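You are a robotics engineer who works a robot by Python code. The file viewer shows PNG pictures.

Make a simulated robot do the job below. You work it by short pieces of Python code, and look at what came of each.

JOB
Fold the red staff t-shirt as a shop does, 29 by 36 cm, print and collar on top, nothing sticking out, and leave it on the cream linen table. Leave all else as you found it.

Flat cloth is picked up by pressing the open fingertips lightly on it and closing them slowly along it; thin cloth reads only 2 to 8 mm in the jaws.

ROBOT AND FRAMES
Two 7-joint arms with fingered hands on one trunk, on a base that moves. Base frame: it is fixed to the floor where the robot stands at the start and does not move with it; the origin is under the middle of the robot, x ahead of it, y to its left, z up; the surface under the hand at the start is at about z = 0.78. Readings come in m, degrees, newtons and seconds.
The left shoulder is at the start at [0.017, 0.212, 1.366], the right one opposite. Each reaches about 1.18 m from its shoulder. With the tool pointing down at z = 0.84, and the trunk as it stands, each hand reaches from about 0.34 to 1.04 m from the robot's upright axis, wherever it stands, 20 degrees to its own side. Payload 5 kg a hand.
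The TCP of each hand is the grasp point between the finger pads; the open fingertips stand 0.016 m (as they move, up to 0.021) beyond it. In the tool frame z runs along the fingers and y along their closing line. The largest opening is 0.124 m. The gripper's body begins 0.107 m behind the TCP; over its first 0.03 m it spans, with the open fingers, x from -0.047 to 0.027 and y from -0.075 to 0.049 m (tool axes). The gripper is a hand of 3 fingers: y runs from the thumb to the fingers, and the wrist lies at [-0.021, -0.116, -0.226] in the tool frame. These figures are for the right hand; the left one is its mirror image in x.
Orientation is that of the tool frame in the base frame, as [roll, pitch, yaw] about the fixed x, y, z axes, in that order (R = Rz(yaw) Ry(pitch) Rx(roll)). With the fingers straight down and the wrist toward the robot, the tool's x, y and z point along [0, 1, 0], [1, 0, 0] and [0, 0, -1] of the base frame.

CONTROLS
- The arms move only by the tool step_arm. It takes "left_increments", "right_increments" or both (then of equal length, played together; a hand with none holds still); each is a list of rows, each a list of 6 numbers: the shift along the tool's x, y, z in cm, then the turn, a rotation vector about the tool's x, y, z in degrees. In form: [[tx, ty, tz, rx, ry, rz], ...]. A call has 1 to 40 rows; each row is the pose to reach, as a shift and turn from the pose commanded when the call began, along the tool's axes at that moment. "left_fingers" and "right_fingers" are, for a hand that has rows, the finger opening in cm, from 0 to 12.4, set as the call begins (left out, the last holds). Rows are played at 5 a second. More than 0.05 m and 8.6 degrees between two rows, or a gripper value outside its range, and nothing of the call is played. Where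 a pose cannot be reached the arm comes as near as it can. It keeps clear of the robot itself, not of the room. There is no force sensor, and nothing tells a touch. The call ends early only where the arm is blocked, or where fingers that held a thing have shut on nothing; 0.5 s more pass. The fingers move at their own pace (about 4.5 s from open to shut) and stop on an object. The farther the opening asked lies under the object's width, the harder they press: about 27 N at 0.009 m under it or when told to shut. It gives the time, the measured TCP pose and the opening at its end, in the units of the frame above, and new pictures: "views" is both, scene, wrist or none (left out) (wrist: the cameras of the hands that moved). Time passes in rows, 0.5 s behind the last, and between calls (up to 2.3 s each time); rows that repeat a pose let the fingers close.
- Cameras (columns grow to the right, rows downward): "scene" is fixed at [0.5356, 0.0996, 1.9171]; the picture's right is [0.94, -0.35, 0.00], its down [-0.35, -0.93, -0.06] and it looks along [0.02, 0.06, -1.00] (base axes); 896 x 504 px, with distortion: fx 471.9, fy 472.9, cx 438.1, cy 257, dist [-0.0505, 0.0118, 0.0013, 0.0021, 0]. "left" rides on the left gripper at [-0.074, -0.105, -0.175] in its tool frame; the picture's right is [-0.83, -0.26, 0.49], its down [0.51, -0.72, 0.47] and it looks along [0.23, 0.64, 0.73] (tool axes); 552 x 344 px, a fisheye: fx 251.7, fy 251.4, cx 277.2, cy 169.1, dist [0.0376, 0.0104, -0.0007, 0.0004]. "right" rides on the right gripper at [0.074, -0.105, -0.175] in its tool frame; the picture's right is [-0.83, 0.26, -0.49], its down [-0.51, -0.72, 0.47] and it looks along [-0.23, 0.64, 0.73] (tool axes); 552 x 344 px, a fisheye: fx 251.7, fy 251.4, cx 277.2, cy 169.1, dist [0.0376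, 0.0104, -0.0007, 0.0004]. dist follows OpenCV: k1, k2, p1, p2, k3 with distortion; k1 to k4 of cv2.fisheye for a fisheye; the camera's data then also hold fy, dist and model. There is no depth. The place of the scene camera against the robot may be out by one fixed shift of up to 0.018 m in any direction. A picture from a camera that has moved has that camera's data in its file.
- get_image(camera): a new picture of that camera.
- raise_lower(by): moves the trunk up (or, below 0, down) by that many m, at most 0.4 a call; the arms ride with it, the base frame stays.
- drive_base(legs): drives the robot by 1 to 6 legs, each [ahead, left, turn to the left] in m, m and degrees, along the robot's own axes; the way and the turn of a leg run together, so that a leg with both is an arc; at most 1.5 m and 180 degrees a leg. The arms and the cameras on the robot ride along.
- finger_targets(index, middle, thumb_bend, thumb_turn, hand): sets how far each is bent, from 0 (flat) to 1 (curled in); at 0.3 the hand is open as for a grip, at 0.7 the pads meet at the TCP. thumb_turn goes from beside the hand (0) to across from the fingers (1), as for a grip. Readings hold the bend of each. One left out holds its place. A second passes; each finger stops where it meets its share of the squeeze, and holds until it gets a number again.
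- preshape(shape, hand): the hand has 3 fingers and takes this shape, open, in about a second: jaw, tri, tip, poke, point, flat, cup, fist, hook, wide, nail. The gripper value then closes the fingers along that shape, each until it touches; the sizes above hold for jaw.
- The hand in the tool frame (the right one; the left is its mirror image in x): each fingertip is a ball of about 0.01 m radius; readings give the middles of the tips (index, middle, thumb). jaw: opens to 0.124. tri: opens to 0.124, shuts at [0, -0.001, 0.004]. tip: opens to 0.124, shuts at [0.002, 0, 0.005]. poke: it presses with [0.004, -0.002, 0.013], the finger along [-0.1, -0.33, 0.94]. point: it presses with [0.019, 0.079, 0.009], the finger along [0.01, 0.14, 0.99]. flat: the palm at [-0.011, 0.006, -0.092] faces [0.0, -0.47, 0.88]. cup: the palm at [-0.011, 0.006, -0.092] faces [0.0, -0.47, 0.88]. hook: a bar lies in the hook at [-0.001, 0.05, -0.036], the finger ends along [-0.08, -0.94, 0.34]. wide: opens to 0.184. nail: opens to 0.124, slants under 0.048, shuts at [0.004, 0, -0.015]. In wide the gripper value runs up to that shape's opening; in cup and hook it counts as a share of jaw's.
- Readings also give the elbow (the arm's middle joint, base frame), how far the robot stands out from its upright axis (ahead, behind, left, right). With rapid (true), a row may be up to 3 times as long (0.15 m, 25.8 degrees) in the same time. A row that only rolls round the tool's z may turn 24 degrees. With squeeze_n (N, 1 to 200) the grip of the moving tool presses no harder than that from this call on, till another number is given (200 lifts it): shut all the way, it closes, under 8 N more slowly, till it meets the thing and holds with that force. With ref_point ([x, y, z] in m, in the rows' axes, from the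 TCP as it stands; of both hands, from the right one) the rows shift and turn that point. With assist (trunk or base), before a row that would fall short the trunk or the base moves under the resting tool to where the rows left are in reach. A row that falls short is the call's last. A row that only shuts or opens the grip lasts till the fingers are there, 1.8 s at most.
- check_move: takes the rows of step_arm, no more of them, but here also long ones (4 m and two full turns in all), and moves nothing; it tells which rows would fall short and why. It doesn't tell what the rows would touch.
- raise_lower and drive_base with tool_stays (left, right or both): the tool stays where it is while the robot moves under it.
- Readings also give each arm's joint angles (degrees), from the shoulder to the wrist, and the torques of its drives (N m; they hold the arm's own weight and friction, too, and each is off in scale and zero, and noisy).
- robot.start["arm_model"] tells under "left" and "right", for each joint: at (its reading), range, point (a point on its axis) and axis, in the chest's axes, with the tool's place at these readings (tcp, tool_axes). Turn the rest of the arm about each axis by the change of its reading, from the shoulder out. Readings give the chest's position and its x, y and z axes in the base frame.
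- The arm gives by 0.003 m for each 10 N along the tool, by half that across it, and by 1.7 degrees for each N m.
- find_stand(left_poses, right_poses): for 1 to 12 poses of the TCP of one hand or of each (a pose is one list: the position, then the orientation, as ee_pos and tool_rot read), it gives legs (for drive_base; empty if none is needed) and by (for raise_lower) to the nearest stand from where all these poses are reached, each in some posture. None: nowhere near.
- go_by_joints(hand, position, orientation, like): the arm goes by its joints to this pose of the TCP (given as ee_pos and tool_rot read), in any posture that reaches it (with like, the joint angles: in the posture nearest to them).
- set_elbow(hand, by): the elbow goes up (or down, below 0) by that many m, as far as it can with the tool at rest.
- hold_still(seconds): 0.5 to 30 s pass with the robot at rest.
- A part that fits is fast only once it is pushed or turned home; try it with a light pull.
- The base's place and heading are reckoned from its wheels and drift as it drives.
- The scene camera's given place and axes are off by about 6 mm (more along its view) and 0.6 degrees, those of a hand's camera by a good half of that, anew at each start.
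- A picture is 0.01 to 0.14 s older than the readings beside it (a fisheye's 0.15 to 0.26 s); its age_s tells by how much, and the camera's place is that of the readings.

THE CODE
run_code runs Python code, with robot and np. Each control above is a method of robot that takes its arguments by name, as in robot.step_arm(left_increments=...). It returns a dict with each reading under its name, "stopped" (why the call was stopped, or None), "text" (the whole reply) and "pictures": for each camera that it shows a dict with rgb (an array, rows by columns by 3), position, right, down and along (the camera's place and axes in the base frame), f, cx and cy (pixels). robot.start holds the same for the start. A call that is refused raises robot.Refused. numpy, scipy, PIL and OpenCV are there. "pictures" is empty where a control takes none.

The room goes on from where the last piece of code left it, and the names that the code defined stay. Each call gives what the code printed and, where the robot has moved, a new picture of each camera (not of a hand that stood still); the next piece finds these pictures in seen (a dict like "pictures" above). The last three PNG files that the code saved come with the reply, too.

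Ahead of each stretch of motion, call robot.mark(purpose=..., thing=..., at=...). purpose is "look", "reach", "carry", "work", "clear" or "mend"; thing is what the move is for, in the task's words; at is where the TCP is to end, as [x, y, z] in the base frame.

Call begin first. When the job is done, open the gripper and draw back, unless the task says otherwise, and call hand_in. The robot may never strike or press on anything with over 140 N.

Request:
begin()

```text
The code runs in /workdir/runs/start0.
clock: 0.0
left_ee_pos: [0.7357, 0.3237, 0.9181]
left_tool_rot: [179.9, -0.1, 89.7]
left_gripper_width: 0.1235
left_shape: jaw
left_bend: [0.3, 0.3, 0.3, 0.97]
left_fingertips: [[-0.0089, 0.0708, 0.004], [0.016, 0.0707, 0.0042], [0.0, -0.0719, 0.0024]]
left_joint angles: [32.0, 17.9, -0.6, 98.3, 17.3, -82.4, 2.9]
left_joint torques: [30.63, 12.17, 4.75, 14.23, 0.21, 1.29, 0.14]
left_elbow: [0.2181, 0.359, 0.9561]
right_ee_pos: [0.6281, -0.2946, 0.9382]
right_tool_rot: [179.6, -0.2, 90.0]
right_gripper_width: 0.1237
right_shape: jaw
right_bend: [0.3, 0.3, 0.3, 0.97]
right_fingertips: [[0.0095, 0.0716, 0.0036], [-0.0159, 0.0717, 0.0057], [-0.0004, -0.0719, 0.0026]]
right_joint angles: [21.3, 21.7, -1.4, 116.8, 18.8, -88.3, 10.9]
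right_joint torques: [33.22, 16.84, 2.49, 10.65, 0.03, 0.72, 0.27]
right_elbow: [0.1371, -0.3881, 0.9358]
trunk travel left (down, up): [-0.549, 0.015]
robot x, y, heading: [-0.0035, -0.001, 0.1]
stands out: [0.83, 0.26, 0.43, 0.47]
chest position: [-0.0031, 0.0001, 1.3697]
chest axes: [[0.9838, 0.0, -0.1792], [0.0, 1.0, 0.0], [0.1792, 0.0, 0.9838]]
at 0 s; pictures: scene, right, left
```

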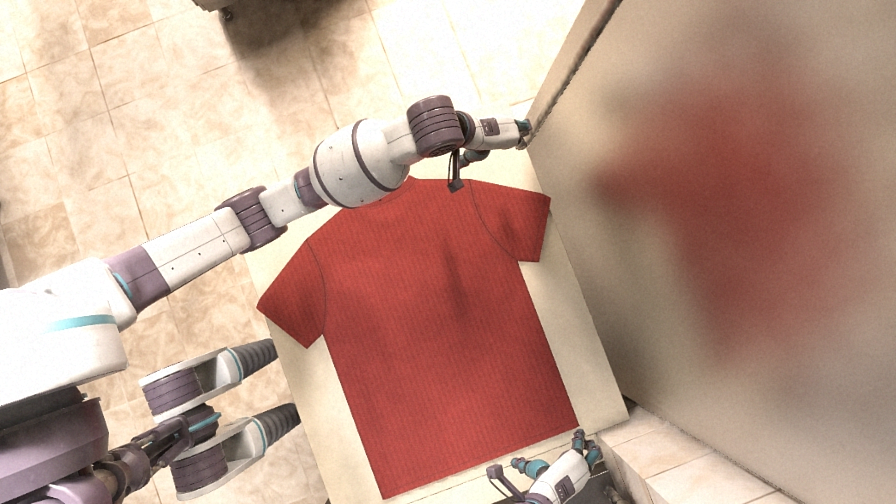

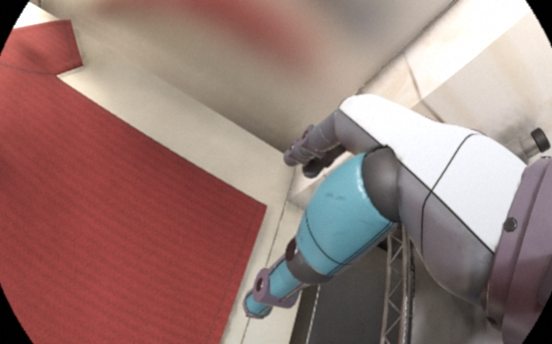

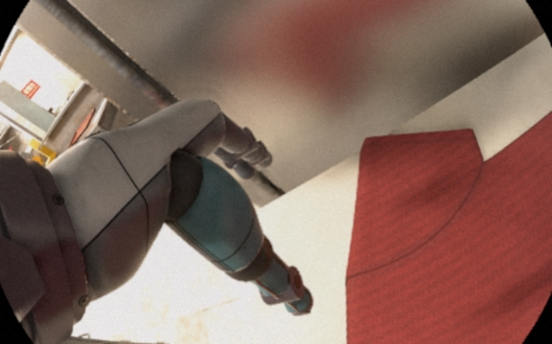

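```python
import cv2, json
from PIL import Image
S=robot.start
print(S.keys())
for k,v in S['pictures'].items():
    print(k,{a:(b if a!='rgb' else b.shape) for a,b in v.items()})
print(S['arm_model'])
p=S['pictures']['scene']
im=Image.fromarray(p['rgb']); im.resize((1792,1008),Image.LANCZOS).save('s0.png')
```

```text
dict_keys(['stopped', 'text', 'clock', 'left_ee_pos', 'left_tool_rot', 'left_gripper_width', 'left_shape', 'left_bend', 'left_fingertips', 'left_joint angles', 'left_joint torques', 'left_elbow', 'right_ee_pos', 'right_tool_rot', 'right_gripper_width', 'right_shape', 'right_bend', 'right_fingertips', 'right_joint angles', 'right_joint torques', 'right_elbow', 'trunk travel left (down, up)', 'robot x, y, heading', 'stands out', 'chest position', 'chest axes', 'pictures', 'arm_model'])
scene {'position': array([0.5356, 0.0996, 1.9171]), 'right': array([ 0.9366, -0.3504,  0.    ]), 'down': array([-0.3498, -0.9349, -0.0594]), 'along': array([ 0.0208,  0.0556, -0.9982]), 'f': 471.9, 'cx': 438.1, 'cy': 257.0, 'fy': 472.9, 'dist': array([-0.0505,  0.0118,  0.0013,  0.0021,  0.    ]), 'model': 'radial', 'age_s': 0.042, 'rgb': (504, 896, 3)}
right {'position': array([ 0.5218, -0.222 ,  1.1129]), 'right': array([ 0.2585, -0.8315,  0.4917]), 'down': array([-0.7178, -0.5059, -0.4782]), 'along': array([ 0.6464, -0.2294, -0.7277]), 'f': 251.7, 'cx': 277.2, 'cy': 169.1, 'fy': 251.4, 'dist': array([ 0.0376,  0.0104, -0.0007,  0.0004]), 'model': 'fisheye', 'age_s': 0.242, 'rgb': (344, 552, 3)}
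left {'position': array([0.6291, 0.25  , 1.0929]), 'right': array([-0.2651, -0.8279, -0.4942]), 'down': array([-0.7181,  0.5116, -0.4718]), 'along': array([ 0.6435,  0.2298, -0.7302]), 'f': 251.7, 'cx': 277.2, 'cy': 169.1, 'fy': 251.4, 'dist': array([ 0.0376,  0.0104, -0.0007,  0.0004]), 'model': 'fisheye', 'age_s': 0.222, 'rgb': (344, 552, 3)}
{'left': {'at': [32.0, 17.94, -0.64, 98.34, 17.35, -82.36, 2.87], 'range': [[-66.0, 170.0], [-23.0, 147.0], [-147.0, 147.0], [2.0, 144.0], [-164.0, 164.0], [-115.0, 115.0], [-172.0, 172.0]], 'point': [[0.02, 0.1279, 0.0], [0.02, 0.2117, 0.0], [0.0924, 0.2559, -0.1158], [0.2917, 0.3587, -0.367], [0.4225, 0.3618, -0.3027], [0.653, 0.3452, -0.111], [0.6935, 0.3451, -0.1482]], 'axis': [[0.0, -1.0, 0.0], [0.848, 0.0, 0.53], [-0.5042, -0.308, 0.8068], [0.1538, -0.9513, -0.2671], [-0.7676, 0.0552, -0.6385], [-0.0387, -0.9985, -0.0398], [-0.7361, 0.0016, 0.6769]], 'slides': [False, False, False, False, False, False, False], 'tcp': [0.8075, 0.3237, -0.3119], 'tool_axes': [[0.0049, 1.0, 0.0029], [0.9836, -0.0053, 0.1805], [0.1805, 0.002, -0.9836]]}, 'right': {'at': [21.31, 21.67, -1.37, 116.78, 18.82, -88.3, 10.85], 'range': [[-66.0, 170.0], [-23.0, 147.0], [-147.0, 147.0], [2.0, 144.0], [-164.0, 164.0], [-115.0, 115.0], [-172.0, 172.0]], 'point': [[0.02, -0.128, 0.0], [0.02, -0.2117, 0.0], [0.0685, -0.2647, -0.1243], [0.2151, -0.3876, -0.4014], [0.3375, -0.3727, -0.3235], [0.5423, -0.3168, -0.1112], [0.583, -0.3167, -0.1482]], 'axis': [[0.0, -1.0, 0.0], [-0.9316, 0.0, -0.3634], [0.3377, -0.3692, -0.8658], [-0.1119, -0.9291, 0.3526], [0.6822, 0.1862, 0.7071], [0.1272, -0.9825, 0.136], [0.74, 0.0027, -0.6726]], 'slides': [False, False, False, False, False, False, False], 'tcp': [0.698, -0.2947, -0.3111], 'tool_axes': [[-0.0006, 1.0, 0.0033],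 [0.9825, -0.0001, 0.1862], [0.1862, 0.0034, -0.9825]]}}
at 0 s; pictures: s0.png
```

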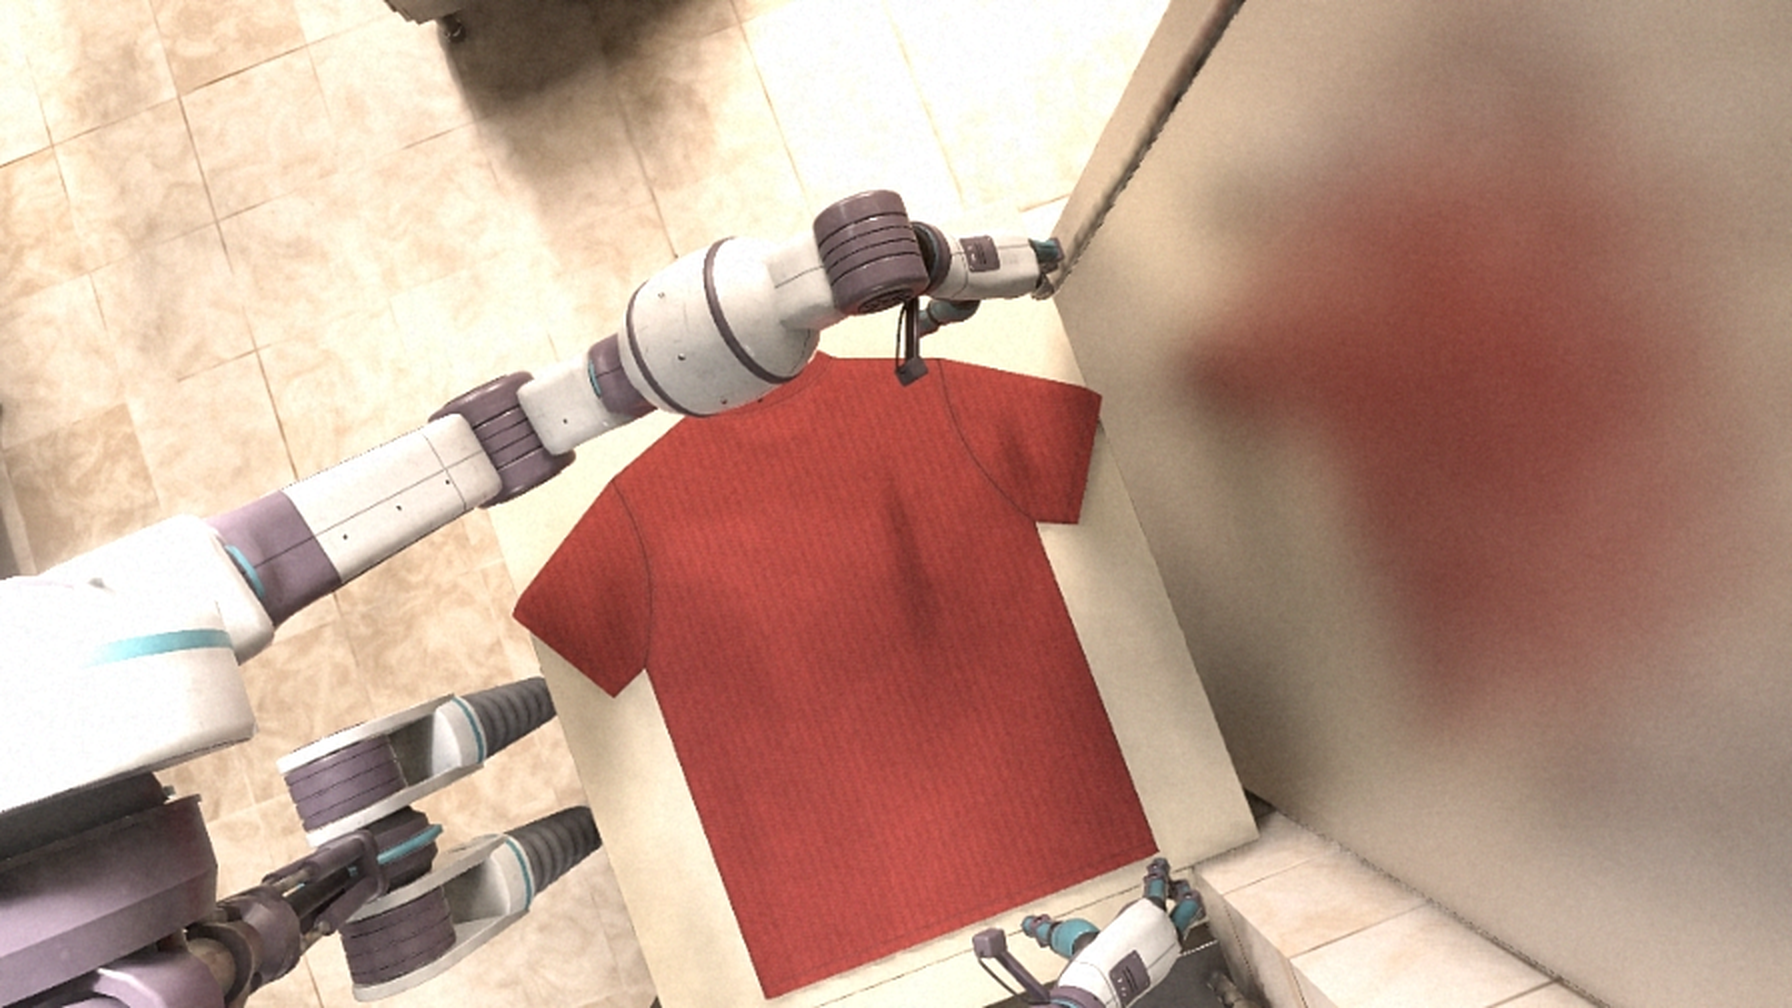

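```python
from scipy.spatial.transform import Rotation as Rot
def K(p): return np.array([[p['f'],0,p['cx']],[0,p.get('fy',p['f']),p['cy']],[0,0,1.]])
def Rc(p): return np.stack([p['right'],p['down'],p['along']],1)
def proj(p,P):
    P=np.asarray(P,float).reshape(-1,3)
    c=(P-p['position'])@Rc(p)
    if p['model']=='fisheye':
        r=np.hypot(c[:,0],c[:,1]); th=np.arctan2(r,c[:,2]); k=p['dist']
        td=th*(1+k[0]*th**2+k[1]*th**4+k[2]*th**6+k[3]*th**8)
        x=c[:,0]/np.maximum(r,1e-9)*td; y=c[:,1]/np.maximum(r,1e-9)*td
    else:
        a=c[:,0]/c[:,2]; b=c[:,1]/c[:,2]; k1,k2,p1,p2,k3=p['dist']; r2=a*a+b*b
        g=1+k1*r2+k2*r2*r2+k3*r2**3
        x=a*g+2*p1*a*b+p2*(r2+2*a*a); y=b*g+p1*(r2+2*b*b)+2*p2*a*b
    return np.stack([x*p['f']+p['cx'],y*p['fy']+p['cy']],1)
def ray(p,uv):
    uv=np.asarray(uv,float).reshape(-1,1,2)
    if p['model']=='fisheye':
        n=cv2.fisheye.undistortPoints(uv,K(p),np.asarray(p['dist'],float)).reshape(-1,2)
    else:
        n=cv2.undistortPoints(uv,K(p),np.asarray(p['dist'],float)).reshape(-1,2)
    d=np.c_[n,np.ones(len(n))]@Rc(p).T
    return d/np.linalg.norm(d,axis=1)[:,None]
def back(p,uv,z=0.78):
    d=ray(p,uv); t=(z-p['position'][2])/d[:,2]
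    return p['position']+d*t[:,None]
def tri(obs):
    A=np.zeros((3,3)); b=np.zeros(3)
    for p,uv in obs:
        d=ray(p,uv)[0]; M=np.eye(3)-np.outer(d,d); A+=M; b+=M@p['position']
    X=np.linalg.solve(A,b)
    res=[np.linalg.norm(np.cross(X-p['position'],ray(p,uv)[0])) for p,uv in obs]
    return X,res
def ortho(p,name=None,z=0.78,xr=(0.0,1.05),yr=(-0.6,0.6),s=1000,grid=True):
    # image: up = +x, left = +y
    H=int((xr[1]-xr[0])*s); W=int((yr[1]-yr[0])*s)
    X,Y=np.meshgrid(xr[1]-np.arange(H)/s,yr[1]-np.arange(W)/s,indexing='ij')
    P=np.stack([X.ravel(),Y.ravel(),np.full(X.size,z)],1)
    uv=proj(p,P).reshape(H,W,2).astype(np.float32)
    o=cv2.remap(p['rgb'],uv[...,0],uv[...,1],cv2.INTER_CUBIC)
    o2=o.copy()
    if grid:
        for x in np.arange(np.ceil(xr[0]*10)/10,xr[1]+1e-6,0.1):
            r=int(round((xr[1]-x)*s)); cv2.line(o2,(0,r),(W,r),(0,120,255),1); cv2.putText(o2,'%.1f'%x,(2,r-3),0,0.5,(0,0,255),1)
        for y in np.arange(np.ceil(yr[0]*10)/10,yr[1]+1e-6,0.1):
            c=int(round((yr[1]-y)*s)); cv2.line(o2,(c,0),(c,H),(0,120,255),1); cv2.putText(o2,'%.1f'%y,(c+2,14),0,0.5,(0,0,255),1)
        o2=cv2.addWeighted(o,0.5,o2,0.5,0)
    if name: Image.fromarray(o2).save(name)
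    return o
P0=S['pictures']
ortho(P0['scene'],'o_scene.png')
for k in ['left','right']:
    Image.fromarray(P0[k]['rgb']).resize((1656,1032),Image.LANCZOS).save(k+'.png')
pts={'hemR_near':(767,998),'hem_far':(1159,851),'pit_far':(1037,522),'cuff_far_lo':(1077,523),'cuff_far_hi':(1102,397),'sh_far':(942,359),'neck_far':(822,352),'sh_near':(614,482),'cuff_near_hi':(513,615),'cuff_near_lo':(614,696),'pit_near':(647,668)}
for k,v in pts.items(): print(k,back(P0['scene'],(np.array(v)+.5)/2-.5).round(3))
```

```text
hemR_near [[ 0.236 -0.328  0.78 ]]
hem_far [[ 0.734 -0.33   0.78 ]]
pit_far [[0.737 0.087 0.78 ]]
cuff_far_lo [[0.782 0.069 0.78 ]]
cuff_far_hi [[0.867 0.201 0.78 ]]
sh_far [[0.7   0.313 0.78 ]]
neck_far [[0.566 0.372 0.78 ]]
sh_near [[0.274 0.312 0.78 ]]
cuff_near_hi [[0.104 0.204 0.78 ]]
cuff_near_lo [[0.187 0.07  0.78 ]]
pit_near [[0.236 0.087 0.78 ]]
at 0 s; pictures: o_scene.png, left.png, right.png
```

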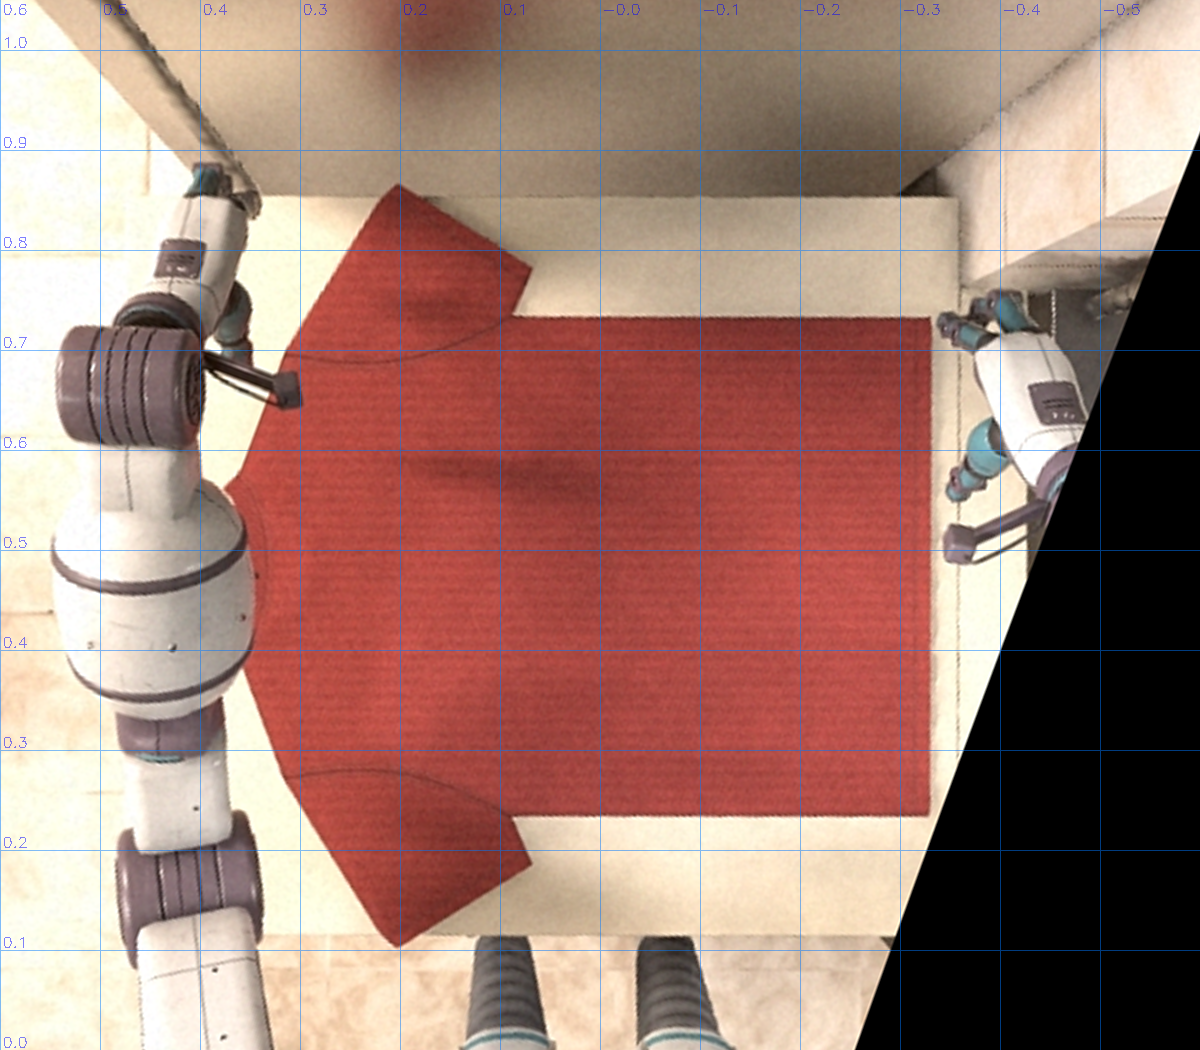

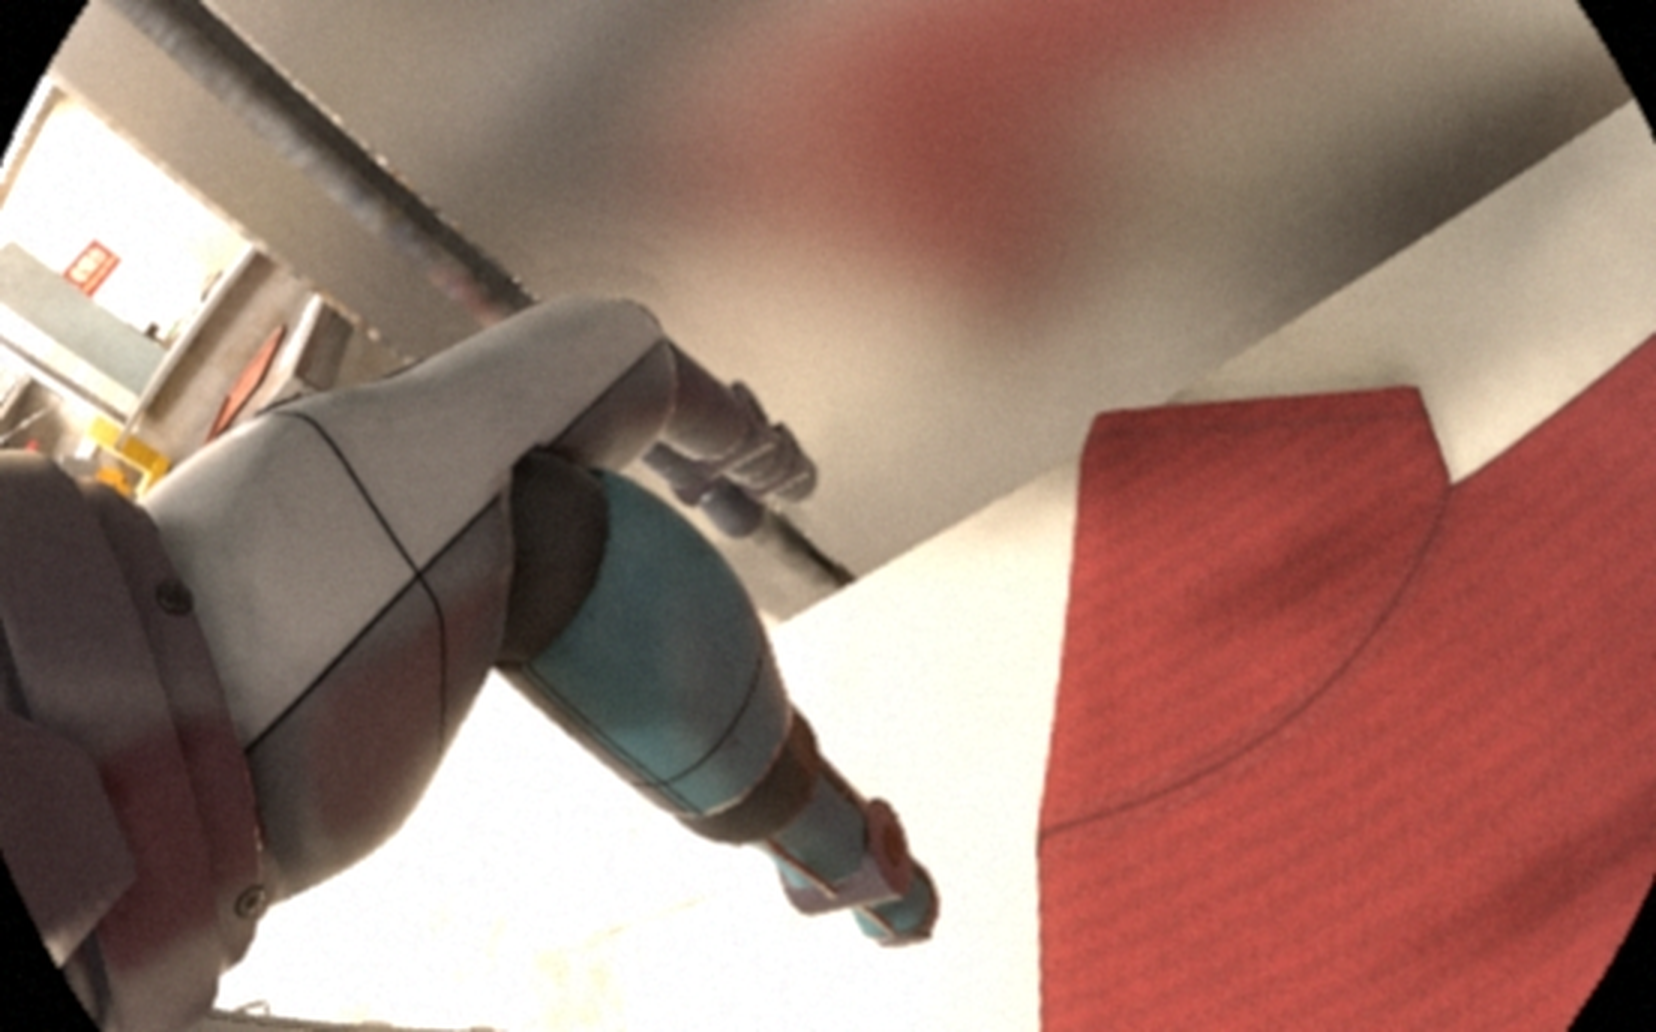

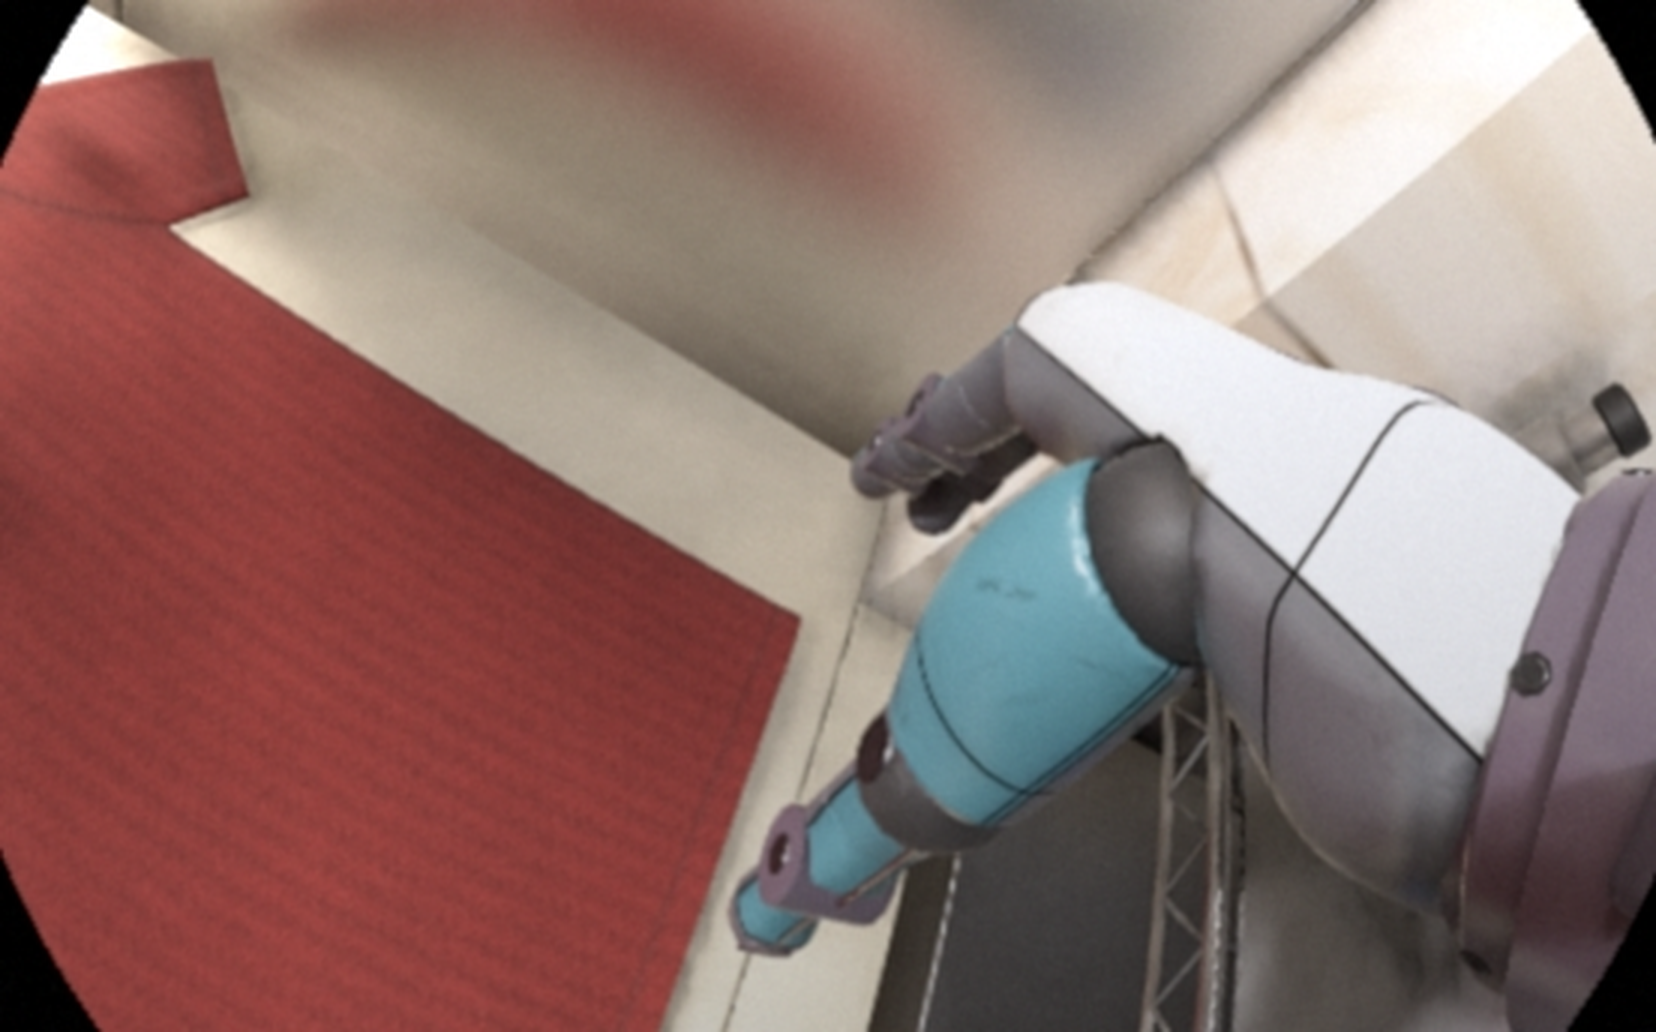

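```python
def u2(v): return (np.array(v,float)+.5)/2-.5
def u3(v): return (np.array(v,float)+.5)/3-.5
sc,L,R_=P0['scene'],P0['left'],P0['right']
obs={'pit_far':[(sc,u2((1037,522))),(L,u3((1451,486))),(R_,u3((170,228)))],
'cuff_lo':[(sc,u2((1077,523))),(L,u3((1418,386))),(R_,u3((249,195)))],
'cuff_hi':[(sc,u2((1102,397))),(L,u3((1096,412))),(R_,u3((212,59)))],
'sh_far':[(sc,u2((942,359))),(L,u3((1039,833)))],
'hem_far':[(sc,u2((1159,851))),(R_,u3((801,618)))]}
for k,o in obs.items():
    X,res=tri(o); print(k,X.round(4),np.round(res,4))
    if len(o)==3:
        X,res=tri(o[1:]); print('   hands only',X.round(4),np.round(res,4))
    for p,uv in o: print('      ',back(p,uv).round(4))
oL=ortho(L,'oL.png',xr=(0.4,1.1),yr=(-0.3,0.6))
oR=ortho(R_,'oR.png',xr=(0.2,1.1),yr=(-0.7,0.4))
ortho(sc,'ofloor.png',z=0.0,xr=(-1.3,1.3),yr=(-1.0,1.6),s=400)
```

```text
pit_far [0.7333 0.0884 0.7865] [0.0032 0.0038 0.0014]
   hands only [0.7316 0.0893 0.7869] [0.0023 0.0023]
       [[0.7373 0.0867 0.78  ]]
       [[0.7315 0.0866 0.78  ]]
       [[0.7388 0.0963 0.78  ]]
cuff_lo [0.7779 0.0692 0.7918] [0.0018 0.0032 0.0016]
   hands only [0.7767 0.0693 0.7922] [0.0023 0.0023]
       [[0.7822 0.0686 0.78  ]]
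       [[0.78   0.0632 0.78  ]]
       [[0.7894 0.0811 0.78  ]]
cuff_hi [0.861  0.2003 0.7923] [0.0021 0.003  0.0015]
   hands only [0.859  0.2002 0.7932] [0.002 0.002]
       [[0.8667 0.201  0.78  ]]
       [[0.8665 0.1985 0.78  ]]
       [[0.8758 0.2189 0.78  ]]
sh_far [0.7119 0.3291 0.6992] [0.0011 0.0011]
       [[0.7004 0.3128 0.78  ]]
       [[0.6947 0.3137 0.78  ]]
hem_far [ 0.7323 -0.3279  0.7876] [0.0008 0.0008]
       [[ 0.7335 -0.3299  0.78  ]]
       [[ 0.7375 -0.3312  0.78  ]]
at 0 s; pictures: oL.png, oR.png, ofloor.png
```

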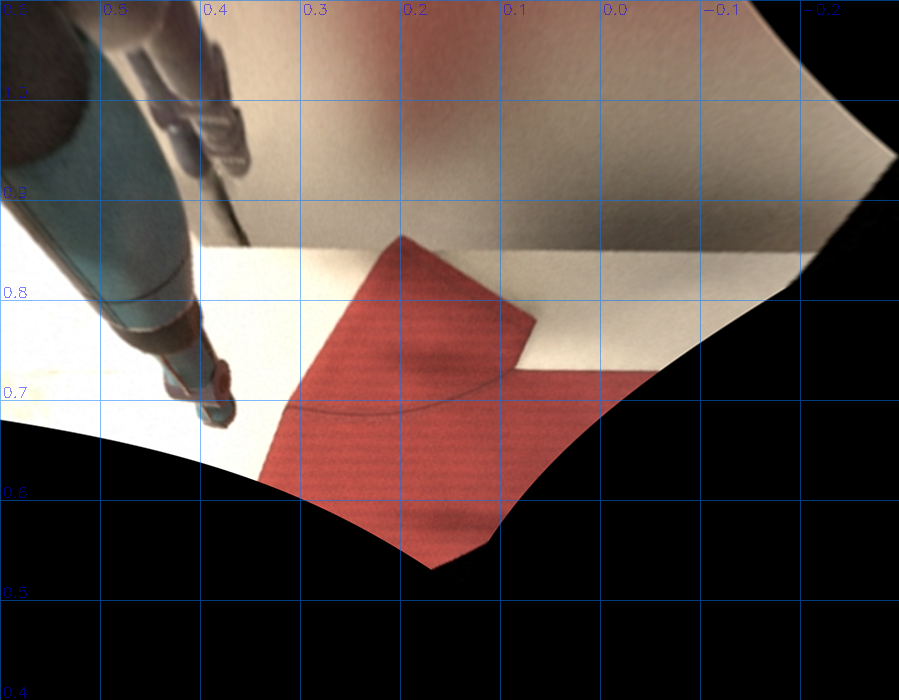

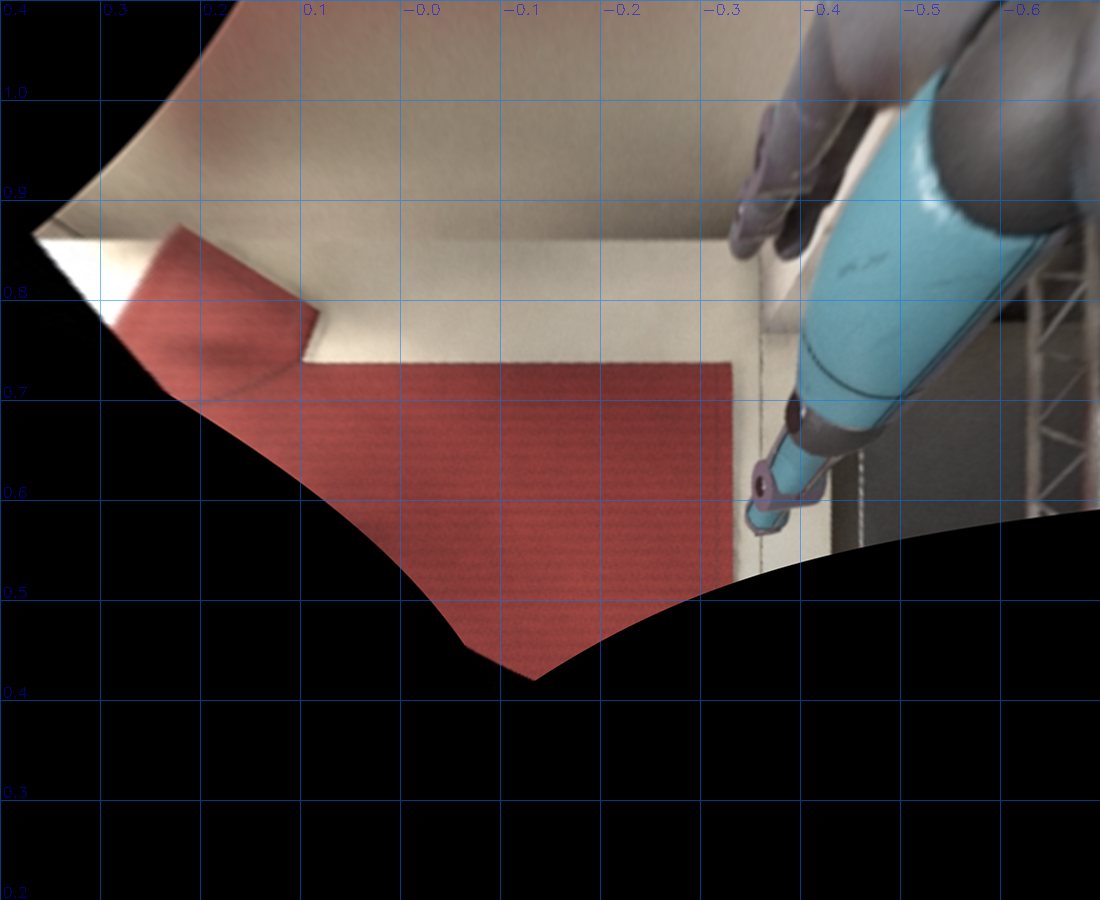

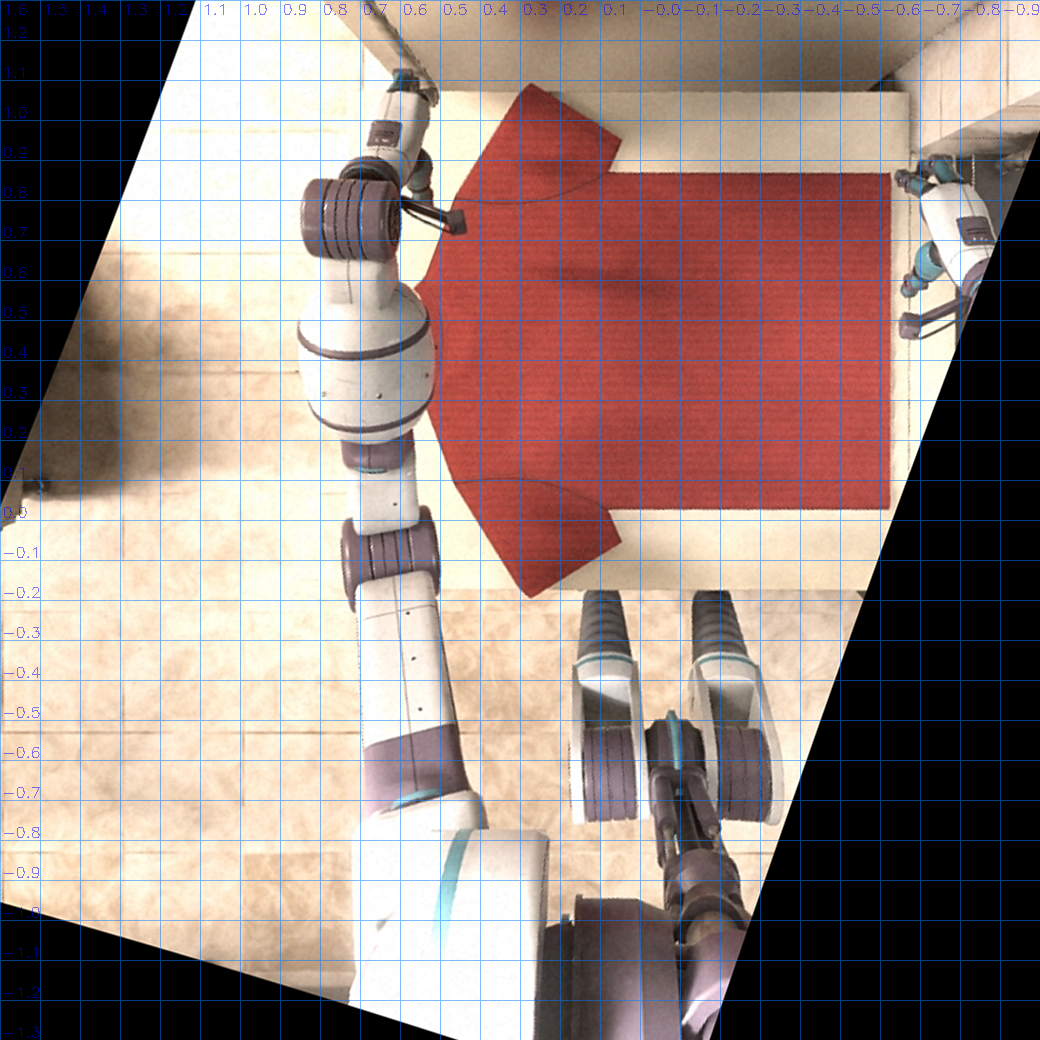

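```python
from scipy.spatial.transform import Slerp
def crop(p,box,name,k=5):
    a=p['rgb'][box[1]:box[3],box[0]:box[2]]
    Image.fromarray(a).resize((a.shape[1]*k,a.shape[0]*k),Image.LANCZOS).save(name)
crop(sc,(440,0,700,230),'c1.png',4)
crop(sc,(360,380,680,504),'c2.png',5)
# vertical line of the cabinet's door gap
def plane(p,a,b):
    n=np.cross(ray(p,a)[0],ray(p,b)[0]); return n/np.linalg.norm(n),p['position']
pl=[plane(sc,u2((1238,2)),u2((1075,250))),plane(L,u3((135,10)),u3((835,580)))]
for n,c in pl: print(n)
for z in (0.8,1.0):
    A=np.array([n[:2] for n,c in pl]); b=np.array([n@c-n[2]*z for n,c in pl]); print(z,np.linalg.solve(A,b))
print('right cam line',back(R_,u3((122,5))),back(R_,u3((120,20))))
def RT(rpy): return Rot.from_euler('xyz',rpy,degrees=True)
R0=Rot.from_matrix(np.array([[0,1,0],[1,0,0],[0,0,-1.]]).T)
def ori(yaw=0,tx=0,ty=0):
    # fingers down, turned by yaw about z, then tilted about base y (ty) and base x (tx)
    return Rot.from_euler('x',tx,degrees=True)*Rot.from_euler('y',ty,degrees=True)*Rot.from_euler('z',yaw,degrees=True)*R0
cmd={h:(np.array(S[h+'_ee_pos']),RT(S[h+'_tool_rot'])) for h in ('left','right')}
last=S
def rows(h,poses):
    p0,r0=cmd[h]
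    return [list(map(float,np.r_[r0.inv().apply(np.asarray(p)-p0)*100,(r0.inv()*r).as_rotvec(degrees=True)])) for p,r in poses]
def rep(r):
    print('t',r['clock'],'stopped',r['stopped'])
    for h in ('left','right'):
        print(h,'pos',r[h+'_ee_pos'],'err mm',((np.array(r[h+'_ee_pos'])-cmd[h][0])*1000).round(1),'rot err',(RT(r[h+'_tool_rot'])*cmd[h][1].inv()).as_rotvec(degrees=True).round(1),'w',r[h+'_gripper_width'])
        print('   tips',r[h+'_fingertips'],'bend',r[h+'_bend'])
        print('   q',r[h+'_joint angles'],'tau',r[h+'_joint torques'],'elbow',r[h+'_elbow'])
    print('chest',r['chest position'],'base',r['robot x, y, heading'])
hist=[]
def move(left=None,right=None,lf=None,rf=None,views=None,show=True,**kw):
    global last
    a={}
    if left is not None: a['left_increments']=rows('left',left)
    if right is not None: a['right_increments']=rows('right',right)
    if lf is not None: a['left_fingers']=lf
    if rf is not None: a['right_fingers']=rf
    if views: a['views']=views
    r=robot.step_arm(**a,**kw)
    if left is not None: cmd['left']=(np.array(left[-1][0],float),left[-1][1])
    if right is not None: cmd['right']=(np.array(right[-1][0],float),right[-1][1])
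    last=r; hist.append(r)
    if show or r['stopped']: rep(r)
    if r['stopped']: print(r['text'])
    return r
def check(left=None,right=None):
    a={}
    if left is not None: a['left_increments']=rows('left',left)
    if right is not None: a['right_increments']=rows('right',right)
    r=robot.check_move(**a); print(r['text']); return r
def ease(n): 
    t=np.arange(1,n+1)/n; return 0.5*t+0.5*(3*t*t-2*t**3)
from scipy.interpolate import PchipInterpolator
def path(h,way,n,start=None):
    W=[start or cmd[h]]+list(way)
    P=np.array([w[0] for w in W],float); Rr=Rot.concatenate([w[1] for w in W])
    d=[max(np.linalg.norm(P[i+1]-P[i]),(Rr[i+1]*Rr[i].inv()).magnitude()*0.33,1e-4) for i in range(len(W)-1)]
    s=np.r_[0,np.cumsum(d)]; s/=s[-1]; t=np.clip(ease(n),0,1)
    pp=PchipInterpolator(s,P)(t); rr=Slerp(s,Rr)(t)
    return [(pp[i],rr[i]) for i in range(n)]
check(left=[((0.785,0.17,0.86),ori()),((0.785,0.17,0.803),ori()),((0.63,0.17,0.93),ori(ty=-15)),((0.47,0.17,0.815),ori(ty=-30)),((0.42,0.17,0.82),ori(ty=-30))],
      right=[((0.70,-0.305,0.86),ori()),((0.70,-0.305,0.803),ori()),((0.63,-0.305,0.86),ori(ty=-15)),((0.57,-0.305,0.815),ori(ty=-30)),((0.52,-0.305,0.82),ori(ty=-30))])
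print(ori(ty=-30).apply([0,0,1]))
```

```text
[-0.59044558  0.80700802  0.0105868 ]
[-0.4503435   0.89271579 -0.0157878 ]
0.8 [0.90269513 0.38283908]
1.0 [0.92981309 0.40005615]
right cam line [[0.87937939 0.33956048 0.78      ]] [[0.86409302 0.31984605 0.78      ]]
every row is in reach
left fingertips at the last pose, as now bent (base frame): [[0.483, 0.161, 0.852], [0.484, 0.186, 0.851], [0.358, 0.17, 0.782]]
right fingertips at the last pose, as now bent (base frame): [[0.583, -0.296, 0.852], [0.585, -0.321, 0.852], [0.459, -0.305, 0.782]]
[ 0.5        0.        -0.8660254]
at 0 s; pictures: scene, c1.png, c2.png
```

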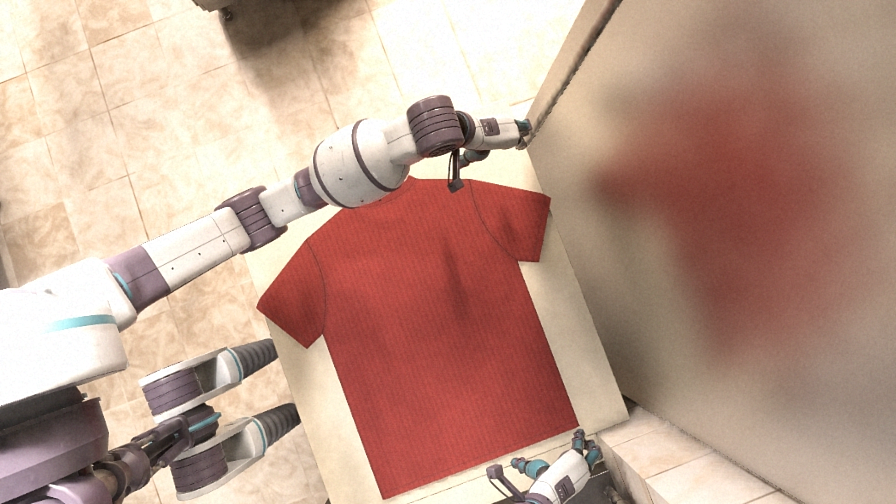

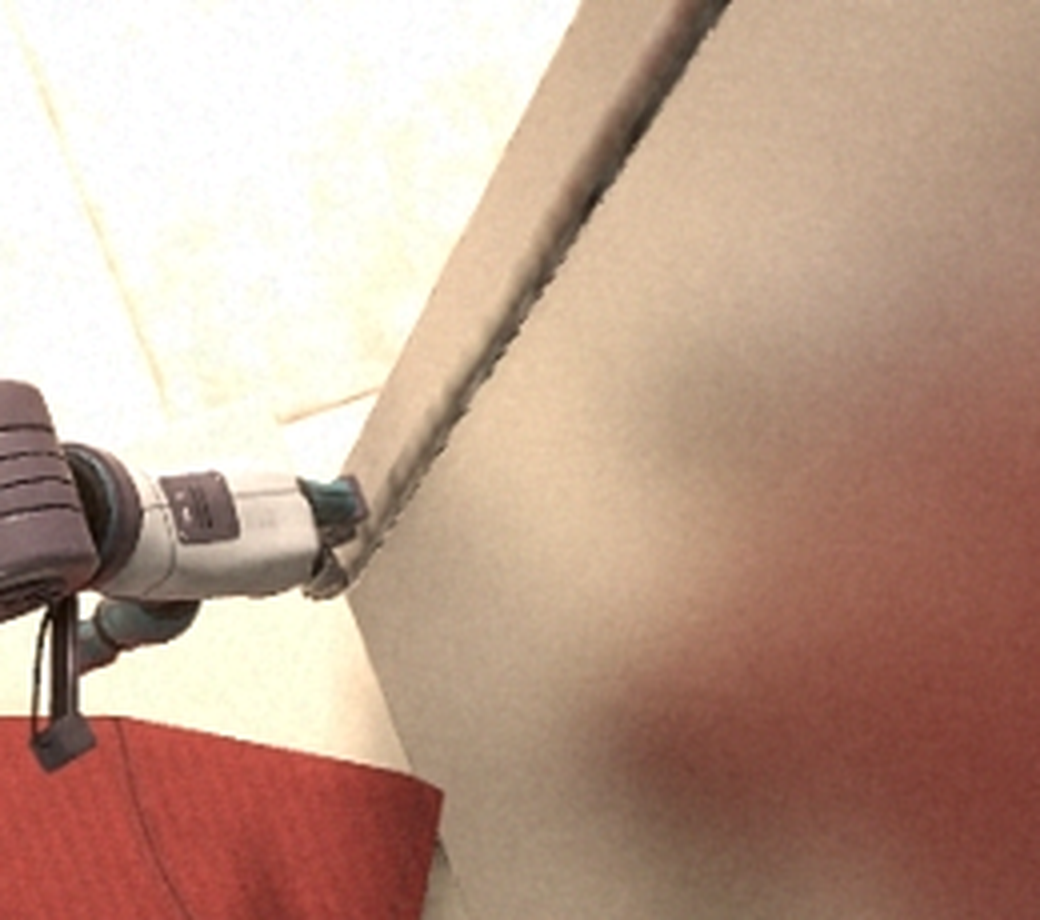

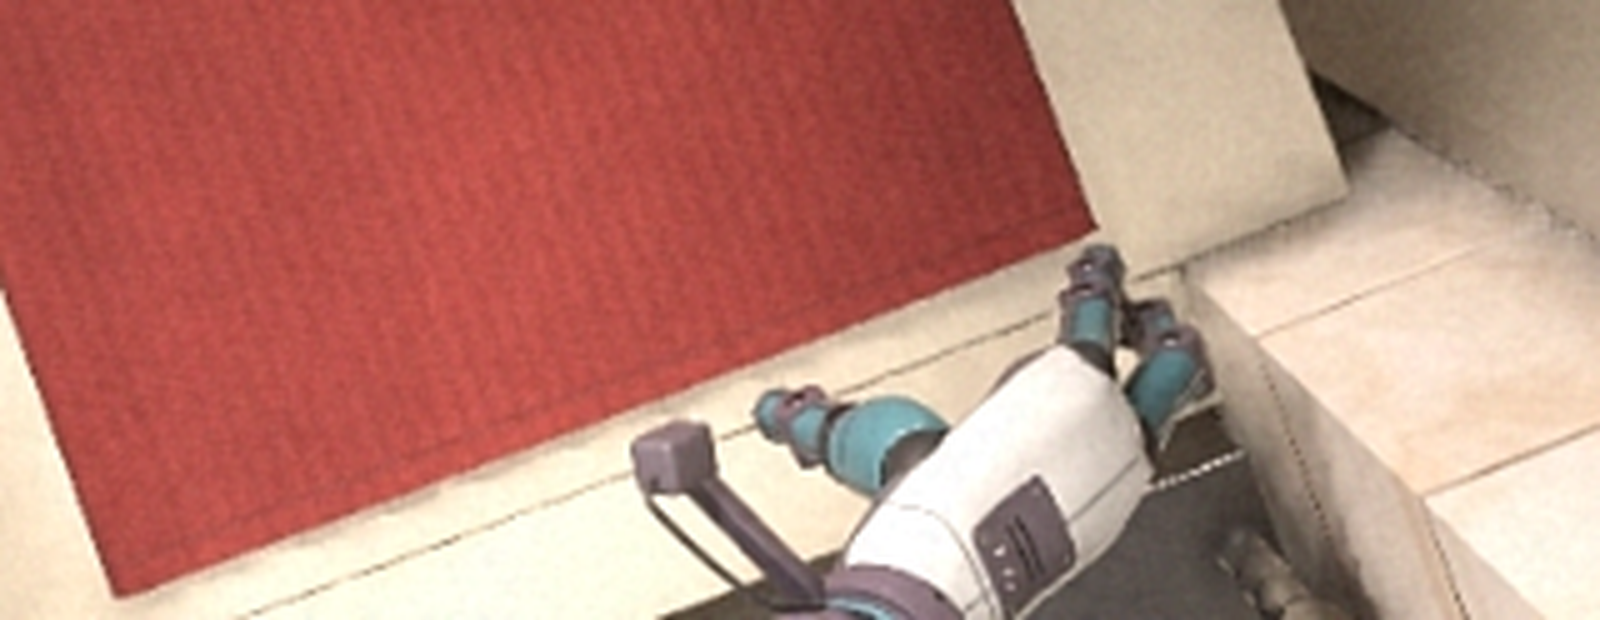

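```python
robot.mark(purpose="reach",thing="red staff t-shirt: far sleeve and far hem corner",at=[0.785,0.165,0.803])
n=14
r=move(left=path('left',[((0.778,0.19,0.875),ori()),((0.785,0.165,0.835),ori())],n),
       right=path('right',[((0.688,-0.302,0.875),ori()),((0.697,-0.303,0.835),ori())],n),lf=4.5,rf=4.2,views='both')
P1=r['pictures']
for k in ['left','right']:
    Image.fromarray(P1[k]['rgb']).resize((1656,1032),Image.LANCZOS).save(k+'.png')
```

```text
t 3.3 stopped None
left pos [0.785, 0.1644, 0.8351] err mm [-0.  -0.6  0.1] rot err [ 0.1 -0.  -0.1] w 0.0452
   tips [[-0.0076, 0.0319, 0.0047], [0.0165, 0.0321, 0.0039], [0.0002, -0.0333, 0.0031]] bend [0.56, 0.56, 0.55, 1.0]
   q [36.4, 12.0, -17.4, 86.4, 8.3, -72.3, 16.9] tau [33.93, 3.68, 5.73, 15.62, 0.01, 1.32, 0.02] elbow [0.254, 0.301, 0.9579]
right pos [0.6969, -0.3032, 0.8352] err mm [-0.1 -0.2  0.2] rot err [ 0.2 -0.2 -0. ] w 0.043
   tips [[0.0088, 0.0297, 0.005], [-0.0149, 0.031, 0.005], [-0.0009, -0.0323, 0.0024]] bend [0.57, 0.56, 0.55, 1.0]
   q [23.9, 19.5, -4.3, 99.3, 16.7, -73.9, 7.5] tau [36.71, 16.08, 2.46, 12.09, 0.19, 0.76, 0.25] elbow [0.1582, -0.3689, 0.935]
chest [-0.0028, -0.0001, 1.3695] base [-0.0035, -0.001, 0.1]
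at 3 s; pictures: scene, right, left, left.png, right.png
```

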